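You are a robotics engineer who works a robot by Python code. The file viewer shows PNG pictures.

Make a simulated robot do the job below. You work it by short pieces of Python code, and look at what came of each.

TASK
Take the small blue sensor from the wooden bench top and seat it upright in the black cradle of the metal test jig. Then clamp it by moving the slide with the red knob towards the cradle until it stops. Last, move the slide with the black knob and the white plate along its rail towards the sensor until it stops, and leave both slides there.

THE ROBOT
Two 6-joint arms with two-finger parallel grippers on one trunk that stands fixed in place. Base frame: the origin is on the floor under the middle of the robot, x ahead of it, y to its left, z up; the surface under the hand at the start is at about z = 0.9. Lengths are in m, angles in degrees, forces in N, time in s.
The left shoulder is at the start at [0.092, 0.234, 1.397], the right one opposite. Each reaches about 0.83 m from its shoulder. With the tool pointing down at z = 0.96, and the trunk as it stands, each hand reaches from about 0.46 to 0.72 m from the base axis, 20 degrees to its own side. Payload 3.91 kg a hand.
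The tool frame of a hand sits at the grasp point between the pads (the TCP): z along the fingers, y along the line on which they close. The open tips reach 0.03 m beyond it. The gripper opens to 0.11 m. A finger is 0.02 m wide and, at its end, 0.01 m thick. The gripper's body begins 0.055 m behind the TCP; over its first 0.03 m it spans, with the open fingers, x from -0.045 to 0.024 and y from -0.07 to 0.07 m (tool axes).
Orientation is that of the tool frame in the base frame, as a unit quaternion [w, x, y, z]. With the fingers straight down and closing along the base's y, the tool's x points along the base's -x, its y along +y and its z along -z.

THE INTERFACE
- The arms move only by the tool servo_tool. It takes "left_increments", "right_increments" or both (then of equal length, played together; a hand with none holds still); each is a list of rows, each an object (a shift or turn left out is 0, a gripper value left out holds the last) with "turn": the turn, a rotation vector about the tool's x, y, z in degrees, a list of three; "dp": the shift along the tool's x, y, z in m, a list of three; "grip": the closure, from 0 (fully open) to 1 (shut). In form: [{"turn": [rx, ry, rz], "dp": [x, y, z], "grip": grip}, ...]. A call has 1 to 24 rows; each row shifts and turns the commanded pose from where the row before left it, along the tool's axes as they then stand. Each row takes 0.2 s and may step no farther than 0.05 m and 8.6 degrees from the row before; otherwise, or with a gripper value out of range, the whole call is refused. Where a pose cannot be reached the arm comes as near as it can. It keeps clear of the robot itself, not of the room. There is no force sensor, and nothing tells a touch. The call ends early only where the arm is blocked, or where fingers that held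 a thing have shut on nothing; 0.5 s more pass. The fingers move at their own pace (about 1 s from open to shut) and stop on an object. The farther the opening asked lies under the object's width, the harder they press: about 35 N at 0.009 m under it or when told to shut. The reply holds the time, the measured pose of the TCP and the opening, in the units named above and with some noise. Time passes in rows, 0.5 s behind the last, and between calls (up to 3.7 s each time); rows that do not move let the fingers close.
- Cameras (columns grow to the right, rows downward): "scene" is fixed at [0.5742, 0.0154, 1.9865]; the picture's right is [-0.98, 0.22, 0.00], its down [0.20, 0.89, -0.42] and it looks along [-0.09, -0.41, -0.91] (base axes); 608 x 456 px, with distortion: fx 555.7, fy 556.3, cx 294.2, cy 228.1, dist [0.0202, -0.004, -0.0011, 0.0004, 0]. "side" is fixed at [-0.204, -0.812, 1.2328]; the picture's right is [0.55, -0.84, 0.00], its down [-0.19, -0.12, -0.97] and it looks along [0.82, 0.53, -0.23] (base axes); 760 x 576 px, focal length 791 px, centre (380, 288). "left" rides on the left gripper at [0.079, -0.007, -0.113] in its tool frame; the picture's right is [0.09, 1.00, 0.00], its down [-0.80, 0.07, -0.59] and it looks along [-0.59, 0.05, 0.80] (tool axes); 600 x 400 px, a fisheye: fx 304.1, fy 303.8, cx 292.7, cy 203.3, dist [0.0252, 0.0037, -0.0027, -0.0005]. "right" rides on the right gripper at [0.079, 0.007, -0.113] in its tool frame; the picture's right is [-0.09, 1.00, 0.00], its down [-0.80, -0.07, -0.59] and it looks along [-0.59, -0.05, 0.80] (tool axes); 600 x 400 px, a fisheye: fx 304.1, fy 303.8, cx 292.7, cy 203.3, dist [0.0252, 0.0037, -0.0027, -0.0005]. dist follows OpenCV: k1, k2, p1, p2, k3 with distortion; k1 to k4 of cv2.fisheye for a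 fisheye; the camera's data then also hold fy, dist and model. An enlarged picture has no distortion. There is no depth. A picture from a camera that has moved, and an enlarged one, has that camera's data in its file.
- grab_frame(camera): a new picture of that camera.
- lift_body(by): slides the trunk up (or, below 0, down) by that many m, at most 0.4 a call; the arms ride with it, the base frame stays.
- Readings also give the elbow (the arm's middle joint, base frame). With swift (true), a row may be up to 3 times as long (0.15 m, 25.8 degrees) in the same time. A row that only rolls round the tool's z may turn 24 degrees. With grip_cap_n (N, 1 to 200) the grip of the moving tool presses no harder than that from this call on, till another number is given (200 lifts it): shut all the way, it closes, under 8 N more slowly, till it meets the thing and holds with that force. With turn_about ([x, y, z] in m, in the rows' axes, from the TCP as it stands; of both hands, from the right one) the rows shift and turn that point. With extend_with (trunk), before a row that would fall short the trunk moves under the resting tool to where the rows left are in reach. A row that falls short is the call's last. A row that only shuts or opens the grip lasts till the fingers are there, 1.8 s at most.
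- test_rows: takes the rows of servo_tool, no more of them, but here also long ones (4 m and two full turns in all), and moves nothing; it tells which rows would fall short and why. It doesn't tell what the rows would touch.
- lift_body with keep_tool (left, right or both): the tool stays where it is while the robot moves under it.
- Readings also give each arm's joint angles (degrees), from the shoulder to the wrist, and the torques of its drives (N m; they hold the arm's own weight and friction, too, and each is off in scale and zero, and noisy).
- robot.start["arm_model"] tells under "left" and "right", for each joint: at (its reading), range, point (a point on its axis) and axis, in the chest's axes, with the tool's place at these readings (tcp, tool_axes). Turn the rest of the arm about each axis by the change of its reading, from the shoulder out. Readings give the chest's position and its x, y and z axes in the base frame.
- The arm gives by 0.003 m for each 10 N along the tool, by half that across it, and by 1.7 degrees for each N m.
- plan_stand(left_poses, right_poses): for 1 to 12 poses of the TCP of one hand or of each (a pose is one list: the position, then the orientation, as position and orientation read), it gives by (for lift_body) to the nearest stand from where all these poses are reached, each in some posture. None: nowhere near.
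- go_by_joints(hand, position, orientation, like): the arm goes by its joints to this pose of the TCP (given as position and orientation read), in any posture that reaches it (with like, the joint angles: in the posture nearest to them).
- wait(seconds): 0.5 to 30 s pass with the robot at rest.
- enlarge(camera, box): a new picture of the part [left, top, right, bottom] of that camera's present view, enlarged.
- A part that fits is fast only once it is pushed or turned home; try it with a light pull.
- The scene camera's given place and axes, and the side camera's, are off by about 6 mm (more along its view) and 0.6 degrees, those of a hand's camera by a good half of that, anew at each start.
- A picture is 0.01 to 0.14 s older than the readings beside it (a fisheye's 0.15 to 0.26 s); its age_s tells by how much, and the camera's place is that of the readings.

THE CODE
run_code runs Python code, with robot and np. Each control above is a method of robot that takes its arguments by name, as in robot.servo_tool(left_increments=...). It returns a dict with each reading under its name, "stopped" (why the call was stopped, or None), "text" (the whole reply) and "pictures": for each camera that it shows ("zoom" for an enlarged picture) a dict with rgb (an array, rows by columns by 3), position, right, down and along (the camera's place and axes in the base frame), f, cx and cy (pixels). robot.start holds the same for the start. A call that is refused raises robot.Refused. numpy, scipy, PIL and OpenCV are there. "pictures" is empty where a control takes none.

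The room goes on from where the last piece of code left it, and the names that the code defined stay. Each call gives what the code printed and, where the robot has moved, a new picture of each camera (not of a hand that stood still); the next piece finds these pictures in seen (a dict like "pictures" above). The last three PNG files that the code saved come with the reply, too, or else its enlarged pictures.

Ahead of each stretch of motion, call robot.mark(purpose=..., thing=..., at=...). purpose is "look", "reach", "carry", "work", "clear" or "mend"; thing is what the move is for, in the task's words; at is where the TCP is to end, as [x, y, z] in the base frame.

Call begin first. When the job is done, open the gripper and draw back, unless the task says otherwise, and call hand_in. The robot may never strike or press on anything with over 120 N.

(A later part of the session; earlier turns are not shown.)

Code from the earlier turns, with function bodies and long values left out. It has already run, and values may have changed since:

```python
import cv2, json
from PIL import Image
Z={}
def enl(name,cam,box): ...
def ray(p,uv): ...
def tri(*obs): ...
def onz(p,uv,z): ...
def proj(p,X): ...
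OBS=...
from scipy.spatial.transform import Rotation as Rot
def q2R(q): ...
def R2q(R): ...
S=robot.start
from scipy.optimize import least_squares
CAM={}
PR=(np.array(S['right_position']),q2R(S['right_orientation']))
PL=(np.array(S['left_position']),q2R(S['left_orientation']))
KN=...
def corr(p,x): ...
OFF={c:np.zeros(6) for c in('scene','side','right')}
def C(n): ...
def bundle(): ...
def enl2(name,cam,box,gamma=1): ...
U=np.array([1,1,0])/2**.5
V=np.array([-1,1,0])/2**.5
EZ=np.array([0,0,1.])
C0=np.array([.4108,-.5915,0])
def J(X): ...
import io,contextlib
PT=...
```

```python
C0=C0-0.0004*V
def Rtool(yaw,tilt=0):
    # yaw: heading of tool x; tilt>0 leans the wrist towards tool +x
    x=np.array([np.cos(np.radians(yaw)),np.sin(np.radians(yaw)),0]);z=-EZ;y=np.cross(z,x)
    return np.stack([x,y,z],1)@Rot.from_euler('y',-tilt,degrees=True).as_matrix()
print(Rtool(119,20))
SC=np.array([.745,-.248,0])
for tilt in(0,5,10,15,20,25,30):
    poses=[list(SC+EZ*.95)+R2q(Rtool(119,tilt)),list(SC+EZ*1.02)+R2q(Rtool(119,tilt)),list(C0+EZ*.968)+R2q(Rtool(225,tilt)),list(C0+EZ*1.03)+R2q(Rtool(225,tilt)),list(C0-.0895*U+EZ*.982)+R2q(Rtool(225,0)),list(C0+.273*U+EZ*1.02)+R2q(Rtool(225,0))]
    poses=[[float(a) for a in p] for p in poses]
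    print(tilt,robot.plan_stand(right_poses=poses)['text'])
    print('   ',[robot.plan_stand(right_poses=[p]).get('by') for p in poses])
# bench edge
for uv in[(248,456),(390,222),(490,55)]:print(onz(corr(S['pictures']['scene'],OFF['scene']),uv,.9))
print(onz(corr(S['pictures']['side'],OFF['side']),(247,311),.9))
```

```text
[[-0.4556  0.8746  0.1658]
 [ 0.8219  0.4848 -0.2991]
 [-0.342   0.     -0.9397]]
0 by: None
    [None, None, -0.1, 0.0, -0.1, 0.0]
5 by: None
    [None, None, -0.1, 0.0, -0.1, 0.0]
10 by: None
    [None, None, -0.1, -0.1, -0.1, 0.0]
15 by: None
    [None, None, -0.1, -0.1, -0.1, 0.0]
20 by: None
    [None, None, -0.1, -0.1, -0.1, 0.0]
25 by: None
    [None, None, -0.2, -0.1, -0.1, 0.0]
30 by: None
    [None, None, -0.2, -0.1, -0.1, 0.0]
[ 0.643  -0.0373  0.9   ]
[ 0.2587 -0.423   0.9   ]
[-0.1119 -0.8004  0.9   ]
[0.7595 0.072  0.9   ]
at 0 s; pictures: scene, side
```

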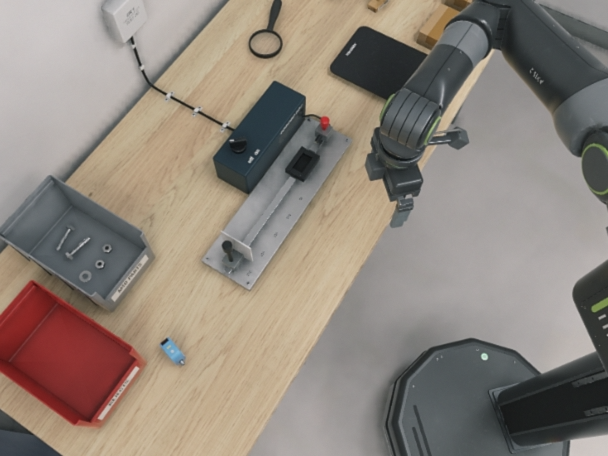

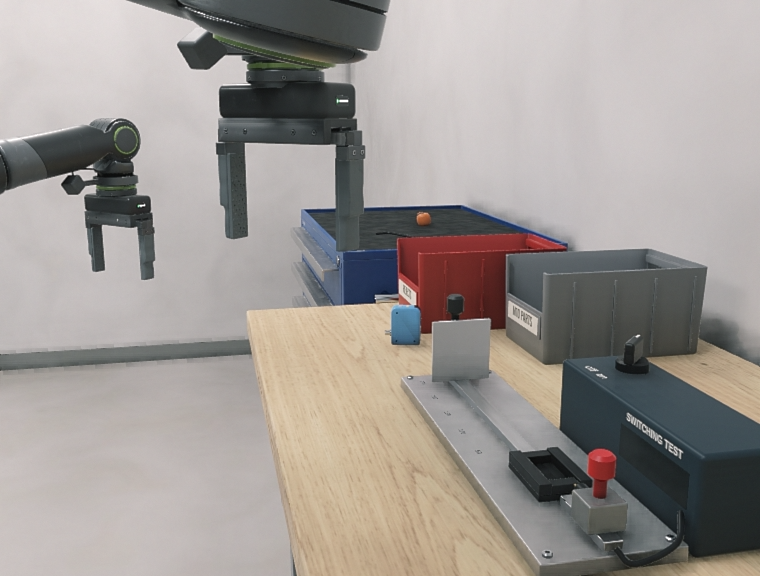

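```python
AM=S['arm_model']
CH0=np.array(S['chest position']);CA=np.array(S['chest axes']).T
def fk(q,h='right',dz=0,full=False):
    m=AM[h];R=np.eye(3);t=np.zeros(3);pts=[]
    for i in range(7):
        a=np.array(m['axis'][i]);p=np.array(m['point'][i]);pts.append(R@p+t)
        if i==2:continue
        Ri=Rot.from_rotvec(a/np.linalg.norm(a)*np.radians(q[i]-m['at'][i])).as_matrix()
        t=t+R@(p-Ri@p);R=R@Ri
    P=CH0+EZ*dz+CA@(R@np.array(m['tcp'])+t);RR=CA@R@np.array(m['tool_axes']).T
    if full:return P,RR,np.array([CH0+EZ*dz+CA@p for p in pts])
    return P,RR
q0=np.array(S['right_joint angles'])
print(fk(q0,full=True))
idx=[0,1,3,4,5,6]
def ik(P,R,qs,dz=0,h='right'):
    rg=np.array(AM[h]['range'])[idx]
    def f(v):
        q=np.zeros(7);q[idx]=v;p,r=fk(q,h,dz)
        return np.r_[p-P,.2*Rot.from_matrix(r.T@R).as_rotvec()]
    s=least_squares(f,np.clip(np.array(qs)[idx],rg[:,0]+.01,rg[:,1]-.01),bounds=(rg[:,0],rg[:,1]),x_scale=50)
    q=np.zeros(7);q[idx]=s.x;return q,np.linalg.norm(s.fun)
for e in(2,10,15,20,30,40):
    print(e,fk([90-e/2,0,0,e,0,-90,0],full=True)[2][[1,3,5]].ravel())
for dz in(-.1,-.15,-.2,-.25,-.3):
  for tilt in(0,15,30,45):
    for qs in([70,0,0,30,0,-90,60],[70,0,0,30,-160,90,-120]):
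        q,e=ik(SC+EZ*.95,Rtool(119,tilt),qs,dz);print(dz,tilt,q.round(0),round(e,4))
```

```text
(array([ 0.31  , -0.3869,  1.1528]), array([[-1.    ,  0.0004,  0.0031],
       [ 0.0004,  1.    , -0.0009],
       [-0.0031, -0.0009, -1.    ]]), array([[ 0.0797, -0.1644,  1.393 ],
       [ 0.0788, -0.2344,  1.393 ],
       [ 0.0761, -0.3361,  1.367 ],
       [ 0.09  , -0.5736,  1.3052],
       [ 0.1697, -0.523 ,  1.3144],
       [ 0.3094, -0.3867,  1.3428],
       [ 0.3096, -0.3867,  1.2878]]))
2 [ 0.097  -0.2302  1.4095  0.4364 -0.1428  1.4017  0.7177 -0.0768  1.3697]
10 [ 0.097  -0.2305  1.4083  0.4365 -0.149   1.3776  0.7182 -0.0781  1.3659]
15 [ 0.0969 -0.2307  1.4076  0.4357 -0.1529  1.3625  0.717  -0.0797  1.3637]
20 [ 0.0968 -0.2309  1.4069  0.4342 -0.1567  1.3475  0.7147 -0.0817  1.3616]
30 [ 0.0964 -0.2312  1.4054  0.4292 -0.1643  1.3177  0.7066 -0.0873  1.3579]
40 [ 0.096  -0.2316  1.404   0.4215 -0.1718  1.2885  0.694  -0.0949  1.3545]
-0.1 0 [ 72.  12.   0.   7.  14. -75.  61.] 0.021
-0.1 0 [  73.   13.    0.    6. -164.   74. -121.] 0.022
-0.1 15 [ 72.   8.   0.   7.  -1. -71.  68.] 0.0055
-0.1 15 [  74.   13.    0.    2. -164.   67. -123.] 0.0504
-0.1 30 [ 64.   4.   0.  22. -19. -75.  75.] 0.0
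-0.1 30 [  73.   13.    0.    2. -164.   62. -126.] 0.0949
-0.1 45 [ 60.   0.   0.  26. -38. -74.  82.] 0.0
-0.1 45 [  54.   15.    0.   43. -164.   73. -127.] 0.1426
-0.15 0 [ 76.  13.   0.   7.  14. -81.  60.] 0.013
-0.15 0 [  77.   14.    0.    6. -164.   80. -120.] 0.0143
-0.15 15 [ 71.   9.   0.  20.  -1. -84.  67.] 0.0
-0.15 15 [  78.   14.    0.    2. -164.   73. -122.] 0.0504
-0.15 30 [ 63.   5.   0.  35. -18. -86.  70.] 0.0
-0.15 30 [  60.   15.    0.   40. -164.   86. -120.] 0.0975
-0.15 45 [ 59.   1.   0.  39. -36. -82.  74.] 0.0
-0.15 45 [  53.   17.    0.   54. -164.   83. -124.] 0.1408
-0.2 0 [ 81.  14.   0.   7.  14. -86.  60.] 0.0078
-0.2 0 [  81.   15.    0.    7. -164.   86. -120.] 0.0096
-0.2 15 [ 71.  10.   0.  29.  -1. -93.  66.] 0.0
-0.2 15 [  69.   15.    0.   32. -164.   94. -118.] 0.0507
-0.2 30 [ 65.   6.   0.  41. -17. -93.  67.] 0.0
-0.2 30 [  62.   16.    0.   48. -164.   94. -119.] 0.0951
-0.2 45 [ 60.   1.   0.  46. -35. -89.  69.] 0.0
-0.2 45 [  55.   18.    0.   60. -164.   91. -123.] 0.138
-0.25 0 [ 85.  15.   0.   7.  14. -91.  60.] 0.0053
-0.25 0 [  84.   16.    0.    9. -164.   92. -120.] 0.0076
-0.25 15 [ 74.  11.   0.  33.  -0. -99.  65.] 0.0
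-0.25 15 [  71.   16.    0.   38. -164.  101. -117.] 0.0486
-0.25 30 [ 68.   7.   0.  44. -17. -99.  65.] 0.0
-0.25 30 [  64.   17.    0.   52. -164.  101. -118.] 0.0924
-0.25 45 [ 63.   2.   0.  50. -34. -95.  65.] 0.0
-0.25 45 [  58.   19.    0.   64. -164.   98. -122.] 0.1348
-0.3 0 [ 89.  17.   0.   7.  14. -95.  60.] 0.0056
-0.3 0 [  88.   17.    0.   10. -164.   97. -119.] 0.0077
-0.3 15 [  78.   13.    0.   33.    1. -104.   64.] 0.0
-0.3 15 [  75.   17.    0.   39. -164.  106. -116.] 0.0467
-0.3 30 [  72.    8.    0.   45.  -16. -104.   63.] 0.0
-0.3 30 [  68.   18.    0.   54. -164.  106. -117.] 0.0898
-0.3 45 [ 67.   3.   0.  52. -33. -99.  62.] 0.0
-0.3 45 [  62.   20.    0.   66. -164.  103. -121.] 0.1317
at 0 s; pictures: none, as the robot has not moved
```

```python
def rows_between(poses,P0,R0):
    rows=[]
    for ps in poses:
        P,R=ps[:2]
        r={'dp':[float(a) for a in R0.T@(P-P0)],'turn':[float(a) for a in np.degrees(Rot.from_matrix(R0.T@R).as_rotvec())]}
        if len(ps)>2 and ps[2] is not None:r['grip']=float(ps[2])
        rows.append(r);P0,R0=P,R
    return rows
for tilt in(15,25,35):
    r=robot.test_rows(right_increments=rows_between([(SC+EZ*1.10,Rtool(119,tilt)),(SC+EZ*.95,Rtool(119,tilt))],*PR));print(tilt,r['text'])
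def ps(P,R):return [float(a) for a in P]+R2q(R)
for yaw,sg in((119,1),(-61,-1),(209,1),(29,-1)):
    print(yaw,[(t,robot.plan_stand(right_poses=[ps(SC+EZ*.95,Rtool(yaw,sg*t))]).get('by')) for t in(5,10,15,20,25,30,35,40,45,50,60)])
for d in(.005,.01,.015,.02,.03,.04):
    print(d,[(t,robot.plan_stand(right_poses=[ps(SC+EZ*.95-np.array([d,0,0]),Rtool(119,t))]).get('by')) for t in(0,10,15,20,25,30)])
```

```text
15 right hand would fall short: row 1, 2 (row 1: joint 5 at its end (1 is at the shoulder); short by 0.412 m and 56.0 degrees; the last pose is in reach with the trunk moved by -0.15 m; with extend_with the robot looks for a place from which the rows are in reach)
25 right hand would fall short: row 1, 2 (row 1: joint 5 at its end (1 is at the shoulder); short by 0.412 m and 59.0 degrees; the last pose is in reach with the trunk moved by -0.1 m; with extend_with the robot looks for a place from which the rows are in reach)
35 right hand would fall short: row 1, 2 (row 1: joint 5 at its end (1 is at the shoulder); short by 0.412 m and 63.0 degrees; the last pose is in reach with the trunk moved by -0.1 m; with extend_with the robot looks for a place from which the rows are in reach)
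119 [(5, None), (10, None), (15, None), (20, None), (25, None), (30, None), (35, None), (40, None), (45, None), (50, -0.3), (60, -0.3)]
-61 [(5, None), (10, None), (15, None), (20, None), (25, None), (30, None), (35, None), (40, None), (45, None), (50, -0.3), (60, -0.3)]
209 [(5, None), (10, None), (15, None), (20, None), (25, -0.2), (30, -0.2), (35, -0.3), (40, -0.3), (45, -0.3), (50, -0.3), (60, -0.3)]
29 [(5, None), (10, None), (15, None), (20, None), (25, -0.2), (30, -0.2), (35, -0.3), (40, -0.3), (45, -0.3), (50, -0.3), (60, -0.3)]
0.005 [(0, None), (10, None), (15, None), (20, None), (25, None), (30, None)]
0.01 [(0, None), (10, None), (15, None), (20, None), (25, None), (30, None)]
0.015 [(0, None), (10, None), (15, None), (20, None), (25, None), (30, -0.3)]
0.02 [(0, None), (10, None), (15, None), (20, None), (25, None), (30, -0.2)]
0.03 [(0, None), (10, None), (15, None), (20, -0.2), (25, -0.2), (30, -0.2)]
0.04 [(0, None), (10, None), (15, -0.2), (20, -0.2), (25, -0.2), (30, -0.2)]
at 0 s; pictures: scene, side
```

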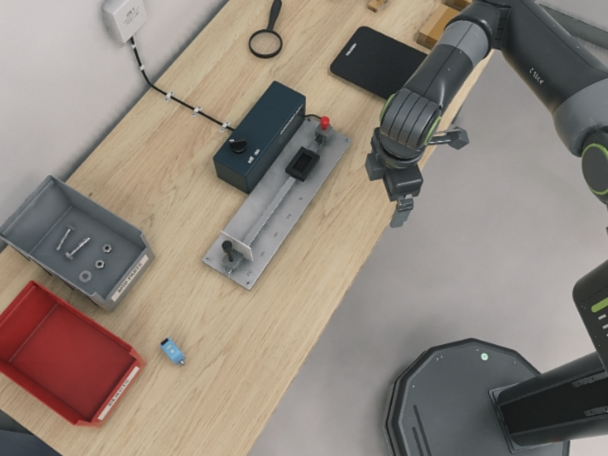

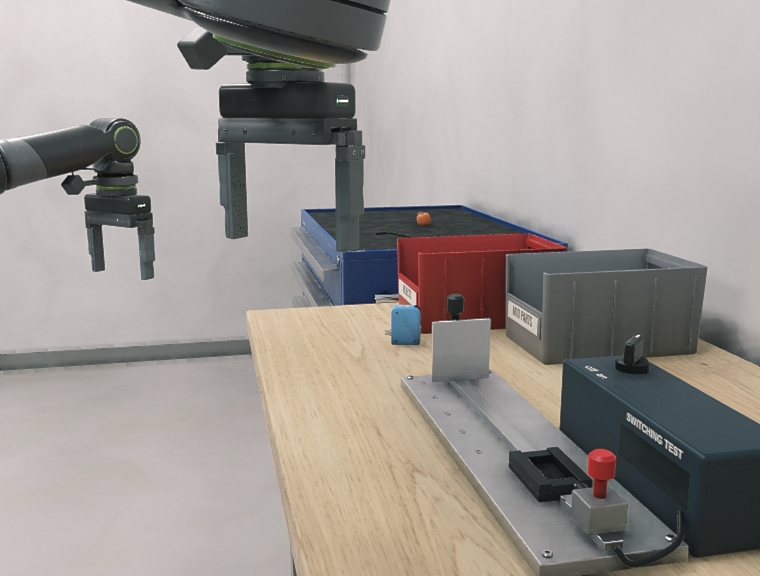

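```python
for dz in(-.16,-.2):
  for tilt in(20,):
    q=np.array([70,8,0,30,-8,-90,66.])
    Rg=Rtool(119,tilt)
    for nm,P,R in[('pre',SC+EZ*.9485-Rg[:,2]*.07,Rg),('grasp',SC+EZ*.9485,Rg),('lift',SC+EZ*1.0,Rg),('mid',C0+.28*U+.11*V+EZ*1.02,Rtool(165,tilt)),('mid2',C0+.12*U+.05*V+EZ*1.02,Rtool(205,tilt)),('over',C0+EZ*1.0,Rtool(225,tilt)),('seat',C0+EZ*.967,Rtool(225,tilt)),('red',C0-.0895*U+EZ*.982,Rtool(225,0)),('up',C0+EZ*1.03,Rtool(225,0)),('up2',C0+.25*U+EZ*1.05,Rtool(225,0)),('blk',C0+.273*U+EZ*1.015,Rtool(225,0)),('blk2',C0+.06*U+EZ*1.015,Rtool(225,0)),('end',C0+.06*U+.08*V+EZ*1.1,Rtool(225,0))]:
        q,e=ik(P,R,q,dz);print(dz,tilt,nm,q.round(0),round(e,4),fk(q,dz=dz,full=True)[2][3])
qp,_=ik(SC+EZ*.9485-Rg[:,2]*.07,Rg,[70,8,0,30,-8,-90,66.],-.16)
for s in np.linspace(0,1,9):print(fk(q0+(qp-q0)*s)[0])
L=S['pictures']['left'];SD=corr(S['pictures']['side'],OFF['side'])
print('cabinet',onz(L,(226,135),0.05),onz(L,(338,243),.6),onz(L,(338,243),.8),onz(SD,(301,209),.8),onz(SD,(341,252),.8),onz(SD,(301,209),.95),onz(SD,(341,252),.95))
print(tri((L,(338,243)),(SD,(341,252))))
```

```text
-0.16 20 pre [  67.    7.    0.   42.   -7. -101.   67.] 0.0 [ 0.4241 -0.2177  1.1216]
-0.16 20 grasp [ 67.   8.   0.  29.  -7. -87.  68.] 0.0 [ 0.4246 -0.2226  1.1223]
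-0.16 20 lift [ 69.   9.   0.  35.  -6. -95.  66.] 0.0 [ 0.4285 -0.2264  1.1333]
-0.16 20 mid [  28.   31.    0.  115.   32. -115.   33.] 0.0245 [ 0.2648 -0.403   0.984 ]
-0.16 20 mid2 [  8.  75.   0. 107.  80. -82.  -6.] 0.0 [ 0.1251 -0.5708  1.1448]
-0.16 20 over [ -9.  88.   0.  86. 106. -70. -56.] 0.0 [ 0.0825 -0.5847  1.2214]
-0.16 20 seat [ -7.  82.   0.  84. 100. -71. -56.] 0.0 [ 0.0824 -0.5814  1.1839]
-0.16 20 red [-15.  92.   0.  84.  94. -76. -55.] 0.0 [ 0.0747 -0.5847  1.2428]
-0.16 20 up [  9.  81.   0.  89.  81. -98. -44.] 0.0 [ 0.1232 -0.5787  1.1815]
-0.16 20 up2 [  43.   42.    0.   81.   46. -115.  -39.] 0.0393 [ 0.3165 -0.4447  1.0714]
-0.16 20 blk [  45.   36.    0.   74.   36. -115.  -42.] 0.0261 [ 0.3369 -0.4099  1.06  ]
-0.16 20 blk2 [  20.   67.    0.   89.   68. -109.  -41.] 0.0 [ 0.1762 -0.5522  1.1177]
-0.16 20 end [  14.   87.    0.  108.   92. -104.  -23.] 0.0 [ 0.1289 -0.5817  1.2206]
-0.2 20 pre [  70.    8.    0.   44.   -7. -105.   66.] 0.0 [ 0.4306 -0.2188  1.1004]
-0.2 20 grasp [ 69.   9.   0.  34.  -6. -94.  66.] 0.0 [ 0.4273 -0.2258  1.0898]
-0.2 20 lift [  72.   10.    0.   37.   -5. -100.   65.] 0.0 [ 0.4336 -0.228   1.1095]
-0.2 20 mid [  31.   37.    0.  116.   42. -115.   39.] 0.0356 [ 0.2741 -0.4314  0.9731]
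-0.2 20 mid2 [ 10.  80.   0. 107.  85. -83.  -5.] 0.0 [ 0.1283 -0.5775  1.1382]
-0.2 20 over [-13.  98.   0.  86. 116. -66. -58.] 0.0 [ 0.086  -0.5819  1.2378]
-0.2 20 seat [ -9.  90.   0.  86. 107. -69. -56.] 0.0 [ 0.0827 -0.5848  1.1901]
-0.2 20 red [-28. 107.   0.  83. 112. -65. -60.] 0.002 [ 0.0974 -0.5711  1.2872]
-0.2 20 up [-39. 129.   0.  86. 135. -55. -60.] 0.0 [ 0.1762 -0.5162  1.3739]
-0.2 20 up2 [-38. 147.   0.  97. 164. -32. -64.] 0.1095 [ 0.2304 -0.4395  1.4298]
-0.2 20 blk [-40. 147.   0. 101. 164. -24. -64.] 0.1335 [ 0.2358 -0.4407  1.4248]
-0.2 20 blk2 [-49. 143.   0.  85. 152. -47. -64.] 0.0 [ 0.245  -0.4665  1.3899]
-0.2 20 end [-14. 125.   0. 105. 122. -68. -35.] 0.0 [ 0.1245 -0.5223  1.3872]
[ 0.31   -0.3869  1.1528]
[ 0.4208 -0.3136  1.1905]
[ 0.5285 -0.2887  1.2851]
[ 0.6182 -0.3293  1.3816]
[ 0.6902 -0.4073  1.4228]
[ 0.7492 -0.4646  1.3872]
[ 0.7883 -0.4514  1.3003]
[ 0.7875 -0.3598  1.2144]
[ 0.7334 -0.2271  1.1743]
cabinet [1.0427 0.0162 0.05  ] [1.0444 0.3776 0.6   ] [0.8554 0.3188 0.8   ] [2.5479 1.3667 0.8   ] [1.7596 0.5899 0.8   ] [1.5895 0.6083 0.95  ] [1.0755 0.1018 0.95  ]
(array([0.9142, 0.1822, 0.9039]), array([0.1702, 0.1702]))
at 0 s; pictures: none, as the robot has not moved
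```

```python
for dz in(-.03,-.06,-.09):
    tilt=20
    q=np.array([70,8,0,30,-8,-90,66.])
    for nm,P,R in[('lift',SC+EZ*(.9485+.15+dz),Rg),('mid',C0+.28*U+.07*V+EZ*1.07,Rtool(165,tilt)),('mid2',C0+.12*U+.04*V+EZ*1.04,Rtool(205,tilt)),('over',C0+EZ*1.0,Rtool(225,tilt)),('seat',C0+EZ*.967,Rtool(225,tilt)),('red',C0-.0895*U+EZ*.982,Rtool(225,0)),('up',C0+EZ*1.03,Rtool(225,0)),('up2',C0+.25*U+EZ*1.04,Rtool(225,0)),('blk',C0+.273*U+EZ*1.015,Rtool(225,0)),('blk2',C0+.06*U+EZ*1.015,Rtool(225,0)),('end',C0+.06*U+.08*V+EZ*1.1,Rtool(225,0))]:
        q,e=ik(P,R,q,dz);print(dz,tilt,nm,q.round(0),round(e,4),fk(q,dz=dz,full=True)[2][3])
def sensor_pts(L,W,H,rt,rb,re=.0012):
    pts=[]
    for sx in(-1,1):
        for top in(0,1):
            r=rt if top else rb
            for a in np.linspace(0,np.pi/2,8):
                for b in np.linspace(0,np.pi/2,4):
                    rr=r-re+re*np.cos(b)
                    x=sx*(L/2-r+rr*np.cos(a));z=(H-r+rr*np.sin(a)) if top else r-rr*np.sin(a)
                    for sy in(-1,1):pts.append([x,sy*(W/2-re+re*np.sin(b)),z])
    return np.array(pts)
def Rz(a):return Rot.from_euler('z',a,degrees=True).as_matrix()
def sd(hull,pts):
    h=cv2.convexHull(hull.astype(np.float32),returnPoints=False)[:,0];H=hull[h]
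    e=np.roll(H,-1,0)-H;n=np.stack([e[:,1],-e[:,0]],1);n/=np.linalg.norm(n,axis=1)[:,None]
    if n[0]@(H.mean(0)-H[0])>0:n=-n
    return (np.array(pts)@n.T-(H*n).sum(1)).max(1)
def blue_outline(n):
    im=cv2.GaussianBlur(Z[n]['rgb'],(3,3),0).astype(float);m=((im[...,2]-im[...,0]>15)&(im[...,1]-im[...,0]>12)&(im[...,1]>75)).astype(np.uint8)
    m=cv2.morphologyEx(m,cv2.MORPH_OPEN,np.ones((7,7)))
    c=max(cv2.findContours(m,cv2.RETR_EXTERNAL,cv2.CHAIN_APPROX_NONE)[0],key=cv2.contourArea)[:,0].astype(float)
    return c[sd(c,c)>-2][::3]
OL={n:blue_outline(n) for n in('a1','a2')}
def f(v):
    X=sensor_pts(*v[4:9])@Rz(v[3]).T+v[:3]
    return np.concatenate([sd(proj(C(n),X),OL[n])+.5 for n in OL])
s=least_squares(f,[.745,-.248,.9005,-61,.041,.021,.054,.006,.003],x_scale=[.001]*3+[1]+[.001]*5,loss='soft_l1');print(s.x,np.abs(s.fun).mean());SV=s.x
```

```text
-0.03 20 lift [ 67.   8.   0.  27.  -7. -85.  68.] 0.0 [ 0.4245 -0.2215  1.2521]
-0.03 20 mid [  26.   26.    0.  102.   21. -108.   24.] 0.0 [ 0.2564 -0.3759  1.0924]
-0.03 20 mid2 [  5.  59.   0.  99.  65. -80. -16.] 0.0 [ 0.1214 -0.5326  1.1832]
-0.03 20 over [ -2.  67.   0.  77.  85. -72. -62.] 0.0 [ 0.0898 -0.556   1.224 ]
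-0.03 20 seat [ -1.  62.   0.  73.  82. -72. -65.] 0.0 [ 0.0952 -0.5439  1.1992]
-0.03 20 red [ -5.  68.   0.  74.  70. -80. -61.] 0.0 [ 0.0797 -0.5593  1.2315]
-0.03 20 up [  6.  65.   0.  83.  64. -93. -50.] 0.0 [ 0.1234 -0.5497  1.2158]
-0.03 20 up2 [  38.   32.    0.   70.   30. -110.  -46.] 0.0 [ 0.3092 -0.3993  1.1486]
-0.03 20 blk [  39.   28.    0.   65.   26. -105.  -47.] 0.0 [ 0.3203 -0.3782  1.145 ]
-0.03 20 blk2 [ 14.  55.   0.  82.  54. -99. -48.] 0.0 [ 0.1663 -0.517   1.1734]
-0.03 20 end [   5.   70.    0.  107.   72. -101.  -27.] 0.0 [ 0.1184 -0.5616  1.243 ]
-0.06 20 lift [ 67.   8.   0.  27.  -7. -85.  68.] 0.0 [ 0.4245 -0.2215  1.2221]
-0.06 20 mid [  29.   28.    0.  104.   23. -112.   26.] 0.0 [ 0.27   -0.3837  1.0756]
-0.06 20 mid2 [  6.  63.   0. 101.  69. -81. -14.] 0.0 [ 0.1238 -0.5445  1.1753]
-0.06 20 over [ -4.  71.   0.  80.  89. -72. -59.] 0.0 [ 0.0863 -0.5658  1.219 ]
-0.06 20 seat [ -2.  66.   0.  76.  85. -72. -62.] 0.0 [ 0.0902 -0.555   1.1916]
-0.06 20 red [ -7.  73.   0.  78.  75. -80. -59.] 0.0 [ 0.0758 -0.5688  1.228 ]
-0.06 20 up [  6.  68.   0.  85.  68. -94. -48.] 0.0 [ 0.1224 -0.559   1.2072]
-0.06 20 up2 [  39.   34.    0.   73.   32. -114.  -45.] 0.0 [ 0.3152 -0.4051  1.1294]
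-0.06 20 blk [  40.   30.    0.   68.   27. -110.  -46.] 0.0 [ 0.3252 -0.3839  1.1241]
-0.06 20 blk2 [  15.   58.    0.   85.   57. -101.  -46.] 0.0 [ 0.1672 -0.5271  1.1596]
-0.06 20 end [   6.   74.    0.  108.   77. -101.  -25.] 0.0 [ 0.1211 -0.57    1.24  ]
-0.09 20 lift [ 67.   8.   0.  27.  -7. -85.  68.] 0.0 [ 0.4245 -0.2215  1.1921]
-0.09 20 mid [  31.   30.    0.  105.   27. -115.   28.] 0.0035 [ 0.2815 -0.3938  1.0602]
-0.09 20 mid2 [  7.  67.   0. 103.  73. -82. -11.] 0.0 [ 0.1265 -0.555   1.1687]
-0.09 20 over [ -5.  76.   0.  82.  94. -72. -58.] 0.0 [ 0.084  -0.574   1.2165]
-0.09 20 seat [ -4.  71.   0.  79.  89. -72. -60.] 0.0 [ 0.0866 -0.5649  1.1864]
-0.09 20 red [ -9.  78.   0.  80.  79. -80. -57.] 0.0 [ 0.0733 -0.5766  1.2275]
-0.09 20 up [  6.  72.   0.  87.  72. -95. -46.] 0.0 [ 0.1221 -0.5668  1.1995]
-0.09 20 up2 [  40.   35.    0.   75.   35. -115.  -44.] 0.0085 [ 0.3181 -0.4138  1.1102]
-0.09 20 blk [  42.   31.    0.   70.   29. -114.  -45.] 0.0 [ 0.3313 -0.3891  1.1048]
-0.09 20 blk2 [  16.   61.    0.   87.   61. -104.  -44.] 0.0 [ 0.1689 -0.5361  1.1468]
-0.09 20 end [   8.   78.    0.  109.   82. -101.  -24.] 0.0 [ 0.1235 -0.5761  1.2369]
[  0.7449  -0.2473   0.8996 -60.8144   0.0415   0.0213   0.0539   0.0077
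   0.005 ] 1.415220395545424
at 0 s; pictures: none, as the robot has not moved
```

```python
enl2('g1','scene',[55,310,215,430]);enl2('g2','side',[370,225,530,350]);enl2('g3','side',[150,0,400,190])
```

```text
at 0 s; pictures: g1.png, g2.png, g3.png
```

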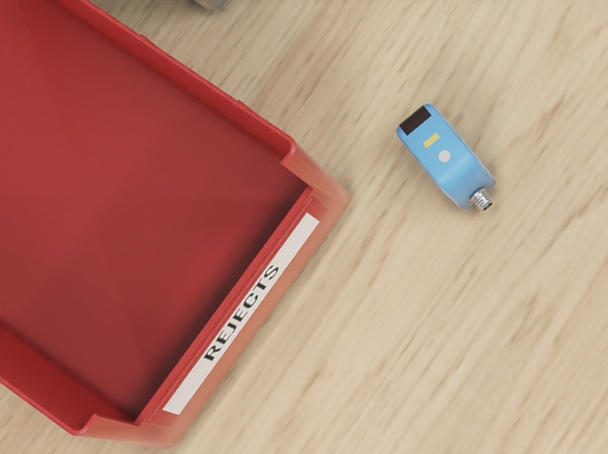

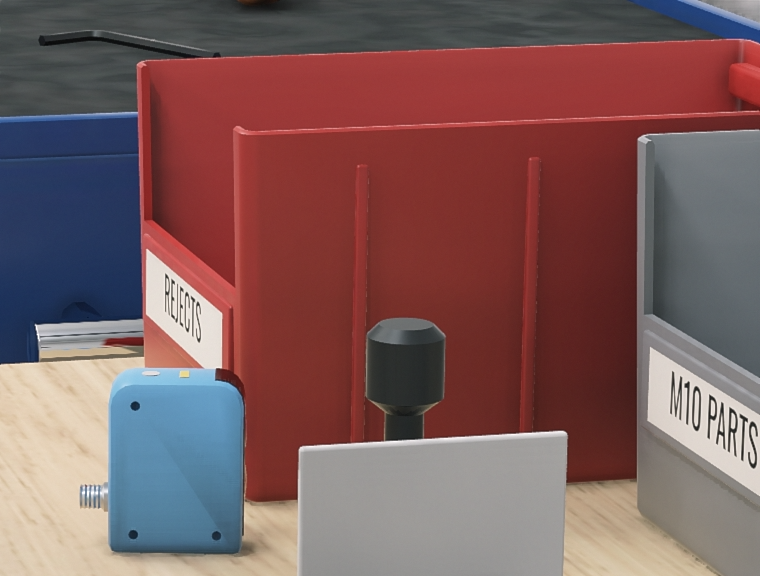

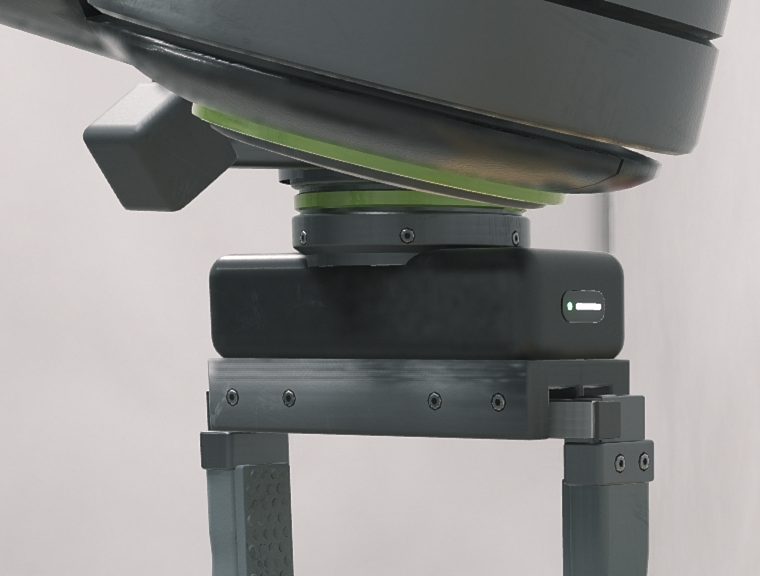

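```python
A,e=tri((C('g1'),(295,143)),(C('g2'),(243,131)));print(A,e)
B,e=tri((C('g1'),(76,434)),(C('g2'),(140,62)));print(B,e)
print(onz(C('g1'),(350,197),.9),onz(C('g1'),(170,447),.9),onz(C('g1'),(90,0),A[2]),onz(C('g2'),(255,500),.9))
D=onz(C('g1'),(90,0),A[2])
SC=np.array([.7449,-.2475,0]);SY=119.2
e1=(B-A)/np.linalg.norm(B-A);e2=(D-A)/np.linalg.norm(D-A)
binp=np.array([A+e*s-EZ*h for e in(e1,e2) for s in np.arange(0,.15,.002) for h in np.arange(0,.12,.002)])
def boxd(P,R,lo,hi,pts=None):
    q=((binp if pts is None else pts)-P)@R
    d=np.maximum(np.array(lo)-q,q-np.array(hi));return (np.linalg.norm(np.maximum(d,0),axis=1)+np.minimum(d.max(1),0)).min()
ax=Rtool(SY)[:,0]
print('corner in sensor frame',(A-SC)@Rtool(SY))
for tilt in(15,20,25,30,35,40):
    R=Rtool(SY,tilt);P=SC+EZ*.95+ax*.012*np.sin(np.radians(tilt))
    print(tilt,[[round(boxd(P-R[:,2]*b,R,lo,hi),4) for b in(0,.02,.04)] for lo,hi in(([-.045,-.07,-.085],[.024,.07,-.055]),([-.022,-.06,-.11],[.022,.06,-.055]),([-.012,-.045,-.055],[.012,.045,.03]))])
# body size from the side camera
for nm,o in {'rail +y,-x low':[('d3',(252,273))]}.items():
    print((onz(C('d3'),(252,273),PR[0][2]+.055)-PR[0])@PR[1],(onz(C('d3'),(402,243),PR[0][2]+.055)-PR[0])@PR[1])
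for X in([.022,.06,-.055],[.022,-.06,-.055],[-.022,-.06,-.055],[.022,.06,-.095],[-.022,-.06,-.095]):print(X,proj(C('g3'),PR[0]+PR[1]@np.array(X)))
```

```text
[ 0.794  -0.2436  1.0237] [0.001 0.001]
[ 0.8996 -0.1404  1.0226] [0.0007 0.0007]
[ 0.7992 -0.2443  0.9   ] [ 0.8982 -0.1445  0.9   ] [ 0.8802 -0.3325  1.0237] [ 0.7983 -0.2459  0.9   ]
corner in sensor frame [-0.0205  0.0447 -1.0237]
15 [[np.float64(-0.0079), np.float64(0.0084), np.float64(0.0283)], [np.float64(0.0121), np.float64(0.0177), np.float64(0.0326)], [np.float64(0.0041), np.float64(0.0091), np.float64(0.0141)]]
20 [[np.float64(-0.0035), np.float64(0.012), np.float64(0.0319)], [np.float64(0.018), np.float64(0.025), np.float64(0.039)], [np.float64(0.0031), np.float64(0.0096), np.float64(0.0161)]]
25 [[np.float64(0.0014), np.float64(0.0165), np.float64(0.0362)], [np.float64(0.0239), np.float64(0.0323), np.float64(0.0458)], [np.float64(0.0021), np.float64(0.0101), np.float64(0.0183)]]
30 [[np.float64(0.008), np.float64(0.0225), np.float64(0.0415)], [np.float64(0.0298), np.float64(0.0395), np.float64(0.0529)], [np.float64(0.0012), np.float64(0.0107), np.float64(0.0204)]]
35 [[np.float64(0.0147), np.float64(0.0293), np.float64(0.0477)], [np.float64(0.0355), np.float64(0.0466), np.float64(0.0601)], [np.float64(0.0008), np.float64(0.0114), np.float64(0.0225)]]
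40 [[np.float64(0.0215), np.float64(0.0363), np.float64(0.0543)], [np.float64(0.0412), np.float64(0.0535), np.float64(0.0673)], [np.float64(0.0004), np.float64(0.0121), np.float64(0.0246)]]
[-0.0217  0.0535 -0.055 ] [ 0.0241  0.0539 -0.055 ]
[0.022, 0.06, -0.055] [[199.4895 427.4927]]
[0.022, -0.06, -0.055] [[546.8481 436.8216]]
[-0.022, -0.06, -0.055] [[643.8016 431.0183]]
[0.022, 0.06, -0.095] [[192.772  280.0972]]
[-0.022, -0.06, -0.095] [[642.9297 277.4023]]
at 0 s; pictures: none, as the robot has not moved
```

```python
TILT=30
Rg=Rtool(SY,TILT);Pg=SC+EZ*.9485+ax*.007
Pa=Pg-Rg[:,2]*.10+EZ*.14
qa,e=ik(Pa,Rg,[65,5,0,40,-18,-95,70],0);print(Pa,qa,e)
print(ik(Pg,Rg,qa,-.14))
ST=dict(S)
def upd(r,show=True):
    ST.update(r)
    if show:print(r['stopped'],{k:r.get(k) for k in('time_s','right_position','right_orientation','right_finger_gap','right_joint angles','right_joint torques','chest position')})
    return r
def fl(X):return [float(a) for a in X]
robot.mark(purpose='reach',thing='small blue sensor',at=fl(Pg))
try:
    r=robot.go_by_joints(hand='right',position=fl(Pa),orientation=R2q(Rg),like=fl(qa));upd(r);print(r['text'])
except robot.Refused as ex:print('refused',ex)
```

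```text
[ 0.7171 -0.1977  1.1751] [  62.27      0.4885    0.       53.1474  -21.6745 -103.1559   66.8702] 8.642789002341477e-10
(array([ 62.0677,   3.9162,   0.    ,  34.9447, -18.9994, -85.0307,
        70.9081]), np.float64(5.004903843604331e-10))
None {'time_s': 5.9, 'right_position': [0.718, -0.1985, 1.1747], 'right_orientation': [0.225, 0.489, 0.833, -0.129], 'right_finger_gap': 0.1101, 'right_joint angles': [61.0, 0.3, 0.0, 56.8, -22.3, -104.9, 66.0], 'right_joint torques': [21.83, 3.12, -1.24, 5.52, -0.29, 0.16, 0.03], 'chest position': [0.0074, 0.0004, 1.3933]}
time_s: 5.9
left_position: [0.641, 0.2353, 0.995]
left_orientation: [0.0, 0.001, 1.0, 0.0]
left_finger_gap: 0.1099
left_joint angles: [43.8, 8.8, 0.0, 57.2, 10.3, -99.8, 5.7]
left_joint torques: [17.98, 3.07, 1.06, 4.18, 0.09, 0.05, -0.2]
left_elbow: [0.3491, 0.2595, 1.161]
right_position: [0.718, -0.1985, 1.1747]
right_orientation: [0.225, 0.489, 0.833, -0.129]
right_finger_gap: 0.1101
right_joint angles: [61.0, 0.3, 0.0, 56.8, -22.3, -104.9, 66.0]
right_joint torques: [21.83, 3.12, -1.24, 5.52, -0.29, 0.16, 0.03]
right_elbow: [0.4038, -0.187, 1.238]
trunk travel left (down, up): [-0.887, 0.053]
chest position: [0.0074, 0.0004, 1.3933]
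chest axes: [[1.0, 0.0, -0.0055], [0.0, 1.0, -0.0004], [0.0055, 0.0004, 1.0]]
at 6 s; pictures: scene, right, side
```

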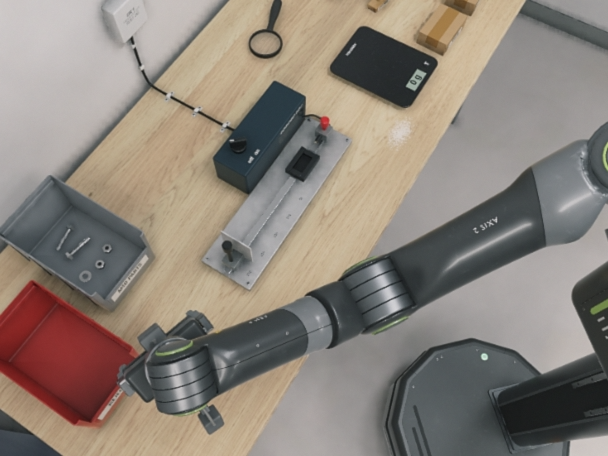

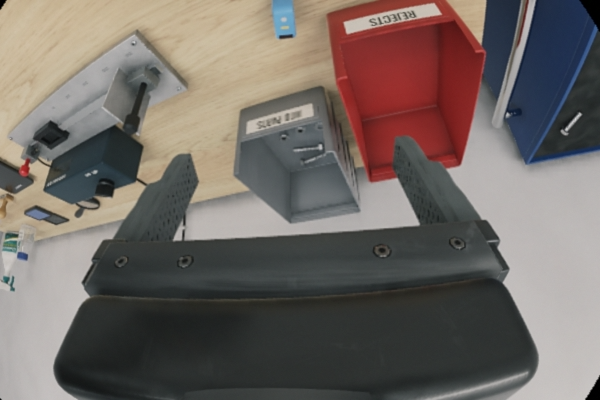

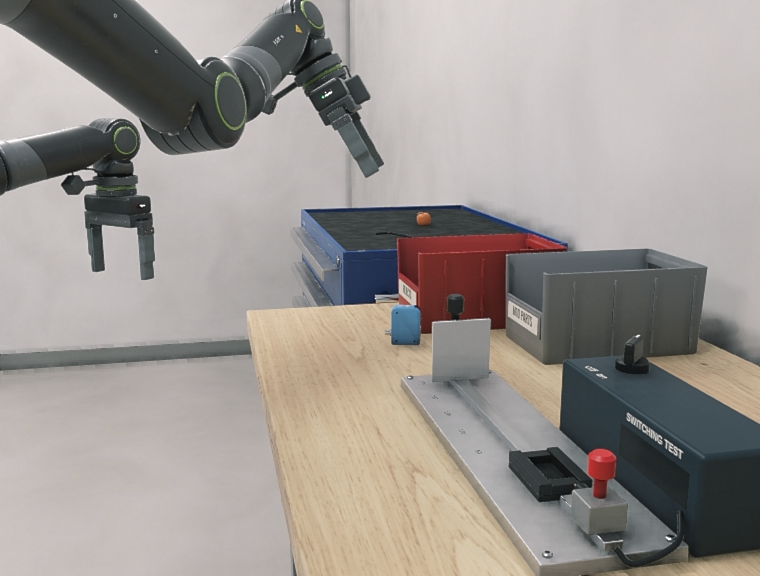

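```python
Z['h0']=seen['right'];CAM['h0']='right'
def cur():return np.array(ST['right_position']),q2R(ST['right_orientation'])
def ease(n):
    t=np.arange(1,n+1)/n;return .3*t+.7*(1-np.cos(np.pi*t))/2
def line(P0,R0,P1,R1,n,grip=None):
    rv=Rot.from_matrix(R0.T@R1).as_rotvec()
    return [(P0+(P1-P0)*s,R0@Rot.from_rotvec(rv*s).as_matrix(),grip) for s in ease(n)]
r=upd(robot.lift_body(by=-.14))
P,R=cur()
rows=rows_between(line(P,R,Pg-Rg[:,2]*.048,Rg,6,1-.04/.11),P,R)
print(robot.test_rows(right_increments=rows+[{'dp':[0,0,.048]}])['text'])
r=upd(robot.servo_tool(right_increments=rows));print(Pg-Rg[:,2]*.048,R2q(Rg))
enl2('h1','right',[220,70,370,220])
```

```text
None {'time_s': 8.2, 'right_position': [0.7165, -0.1983, 1.0353], 'right_orientation': [0.224, 0.489, 0.833, -0.13], 'right_finger_gap': 0.1101, 'right_joint angles': [61.2, 0.3, 0.0, 56.6, -22.2, -105.0, 66.0], 'right_joint torques': [20.86, 2.63, -1.22, 5.48, -0.32, 0.28, 0.06], 'chest position': [0.0069, 0.0007, 1.2517]}
every row is in reach
None {'time_s': 9.7, 'right_position': [0.7291, -0.2199, 0.9882], 'right_orientation': [0.221, 0.489, 0.833, -0.133], 'right_finger_gap': 0.0407, 'right_joint angles': [60.1, 2.1, 0.0, 48.8, -20.6, -96.6, 68.1], 'right_joint torques': [21.19, 3.17, -1.14, 6.23, -0.3, 0.12, -0.01], 'chest position': [0.0074, 0.0006, 1.2517]}
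[ 0.7298 -0.2204  0.9901] [0.22323496425209385, 0.4887910817389025, 0.8331242286146364, -0.1309711756194738]
at 10 s; pictures: scene, right, left, side, h1.png
```

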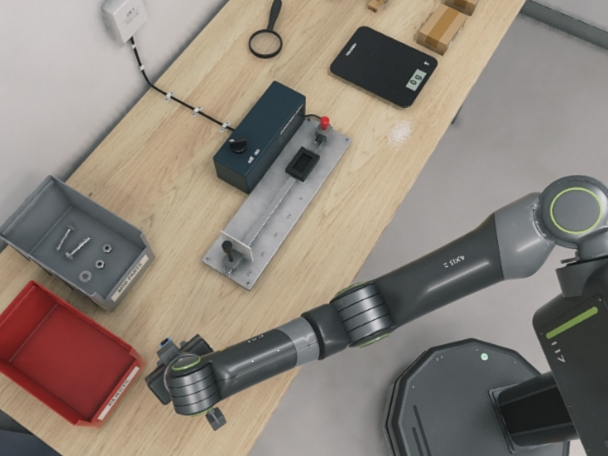

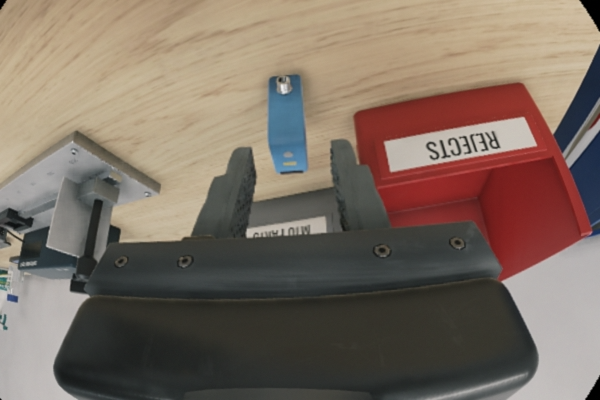

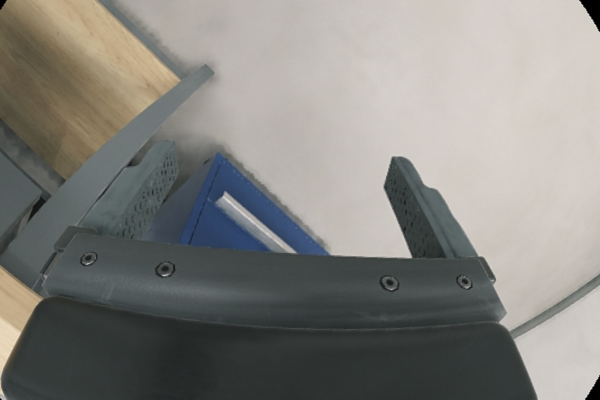

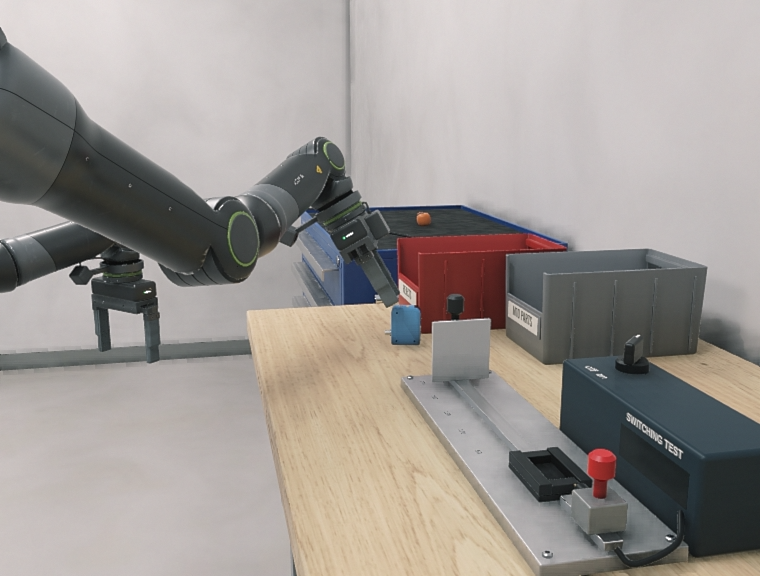

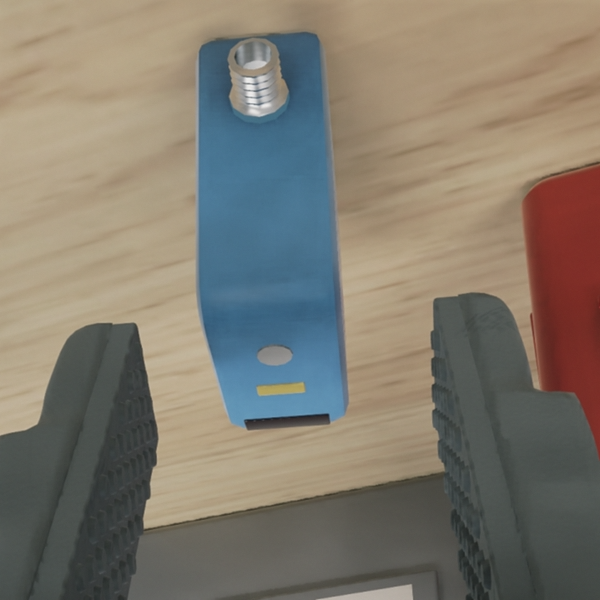

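```python
for k,uv in(('sens dot',(275,355)),('sens yel',(281,389)),('sens conn',(253.5,55))):
    p=C('h1');print(k,proj(p,PT[k]),uv,(PT[k]-p['position'])@p['along']/p['f']*1000,'mm/px')
P,R=cur()
for X in([.0097,-.021,.03],[.0097,.021,.03]):print(proj(C('h1'),P+R@np.array(X)))
def pose_from_pic(p):
    p0=S['pictures']['right'];Rc0=np.stack([p0['right'],p0['down'],p0['along']],1)
    Rm=PR[1].T@Rc0;tm=PR[1].T@(p0['position']-PR[0])
    R=np.stack([p['right'],p['down'],p['along']],1)@Rm.T;R=Rot.from_matrix(R).as_matrix()
    return p['position']-R@tm,R
Pp,Rp=pose_from_pic(Z['h1']);print(Pp,R2q(Rp))
p=enl2('h2','right',[220,70,370,220]);Pp,Rp=pose_from_pic(p);print(Pp,R2q(Rp))
for k in('sens dot','sens yel','sens conn'):print(proj(C('h2'),PT[k]))
enl2('h3','side',[320,240,450,350])
for X in([.0097,-.021,.03],[-.0097,-.021,.03],[.0097,.021,.03],[-.0097,.021,.03]):print(proj(C('h3'),Pp+Rp@np.array(X)))
```

```text
sens dot [[283.6837 354.1992]] (275, 355) 0.15555492111943334 mm/px
sens yel [[289.8964 388.2962]] (281, 389) 0.16418949723506887 mm/px
sens conn [[263.2615  47.7762]] (253.5, 55) 0.15186252404265996 mm/px
[[124.1339 318.3571]]
[[421.6835 293.973 ]]
[ 0.7308 -0.2192  0.989 ] [0.22046919528176892, 0.4903925648310352, 0.8327025898317899, -0.13234373116123785]
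[ 0.7308 -0.2192  0.989 ] [0.22046919528176892, 0.4903925648310352, 0.8327025898317899, -0.13234373116123785]
[[283.6837 354.1992]]
[[289.8964 388.2962]]
[[263.2615  47.7762]]
[[394.3738 347.8854]]
[[456.712  314.0353]]
[[402.5554 312.0958]]
[[462.7141 279.344 ]]
at 10 s; pictures: h2.png, h3.png
```

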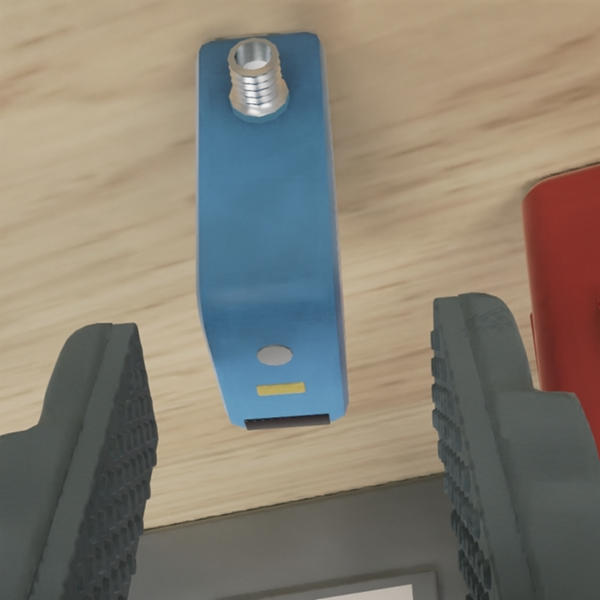

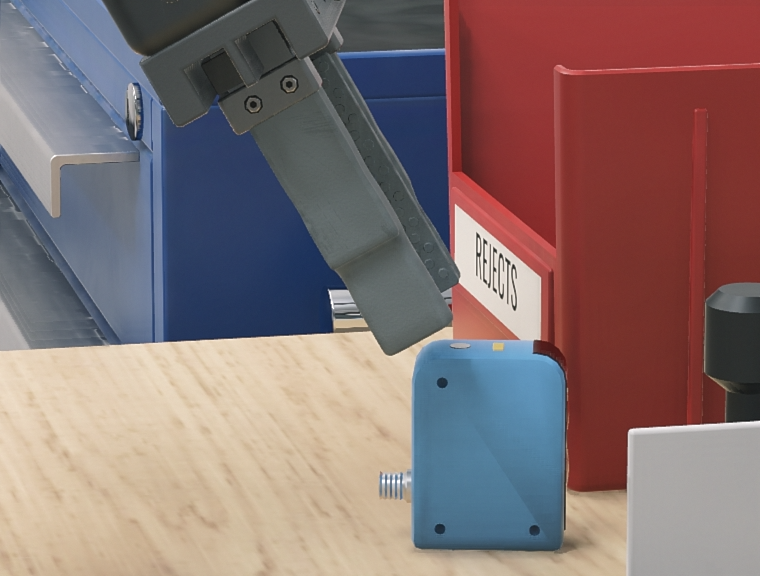

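```python
for i in range(3):
    r=robot.grab_frame(camera='right');print({k:v for k,v in r.items() if k not in('pictures',)},r['pictures']['right']['position'])
print(seen['right']['position'],ST['pictures'].keys())
if 'right' in ST['pictures']:print(ST['pictures']['right']['position'])
TM=np.array([.079,.0069,-.113])
p0=S['pictures']['right']
c5,s5=np.cos(np.radians(5)),np.sin(np.radians(5));sa,ca=.5935,.8048
RM=np.array([[-s5,c5,0],[-ca*c5,-ca*s5,-sa],[-sa*c5,-sa*s5,ca]]).T
def pose_from_pic(p):
    R=Rot.from_matrix(np.stack([p['right'],p['down'],p['along']],1)@RM.T).as_matrix()
    return p['position']-R@TM,R
for p,Pr in((p0,PR[0]),(Z['h0'],[0.718, -0.1985, 1.1747]),(Z['h1'],cur()[0])):
    a,b=pose_from_pic(p);print(a,np.round(R2q(b),4),a-Pr)
Pp,Rp=pose_from_pic(Z['h1']);P,R=cur()
for PP,RR in((Pp,Rp),(P,R)):
    print([proj(C('h3'),PP+RR@np.array(X)) for X in([.0097,-.027,.03],[-.0097,-.027,.03],[-.0097,.021,.03])])
# offset from the finger midplane, by the hand camera alone
p=C('h1');Ps=p['position']-Rp@(PR[1].T@(C('e1')['position']-PR[0]))
print([proj(p,Ps+Rp@np.array(X)) for X in([.0097,-.021,.03],[.0097,.021,.03])])
for k,uv in(('sens dot',(275,355)),('sens yel',(281,389)),('sens conn',(253.5,55))):
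    o,d=ray(p,uv);X=o+d*((PT[k]-o)@d);print(k,(X-Ps)@Rp,(PT[k]-P)@R)
```

```text
{'stopped': None, 'text': 'taken', 'taken': ''} [ 0.6757 -0.1072  1.0475]
{'stopped': None, 'text': 'taken', 'taken': ''} [ 0.6757 -0.1072  1.0475]
{'stopped': None, 'text': 'taken', 'taken': ''} [ 0.6757 -0.1072  1.0475]
[ 0.6757 -0.1072  1.0475] dict_keys([])
[ 0.3145 -0.3888  1.1496] [-0.0004 -0.0002  1.      0.0002] [ 0.     -0.001  -0.0002]
[ 0.7167 -0.1979  1.1761] [ 0.2248  0.489   0.8329 -0.129 ] [-0.0013  0.0006  0.0014]
[ 0.7299 -0.2198  0.9889] [ 0.221   0.4901  0.8327 -0.1325] [0.0008 0.0001 0.0007]
[array([[393.4732, 354.632 ]]), array([[456.1505, 320.5159]]), array([[462.9487, 280.5391]])]
[array([[392.3942, 357.616 ]]), array([[455.088 , 323.4121]]), array([[461.5998, 283.5411]])]
[array([[137.5189, 323.8162]]), array([[435.7896, 300.1899]])]
sens dot [-0.0029 -0.0029  0.0418] [-0.0037  0.0003  0.0412]
sens yel [-0.012  -0.0029  0.0472] [-0.0127  0.0004  0.0466]
sens conn [ 0.0356 -0.0029  0.0657] [0.0357 0.0007 0.0652]
at 10 s; pictures: none, as the robot has not moved
```

```python
P,R=cur();P=(P+Pp)/2
d=(Pg-P)@R;d[1]=-.0026;print(d)
Pg2=P+R@d
robot.mark(purpose='reach',thing='small blue sensor',at=fl(Pg2))
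rows=rows_between(line(P,R,Pg2,Rg,5),P,R)+[{'grip':1.0}]
r=upd(robot.servo_tool(right_increments=rows,grip_cap_n=30));print(Pg2)
enl2('i1','right',[220,80,370,240]);enl2('i2','side',[350,270,450,355])
```

```text
[-0.0014 -0.0026  0.047 ]
None {'time_s': 12.2, 'right_position': [0.7403, -0.2415, 0.9501], 'right_orientation': [0.222, 0.487, 0.835, -0.129], 'right_finger_gap': 0.0213, 'right_joint angles': [59.8, 3.9, 0.0, 40.9, -19.0, -88.1, 69.4], 'right_joint torques': [21.94, 3.69, -1.06, 5.95, -0.32, 0.26, 0.07], 'chest position': [0.0073, 0.0005, 1.2517]}
[ 0.739  -0.2428  0.9485]
at 12 s; pictures: scene, right, side, i1.png, i2.png
```

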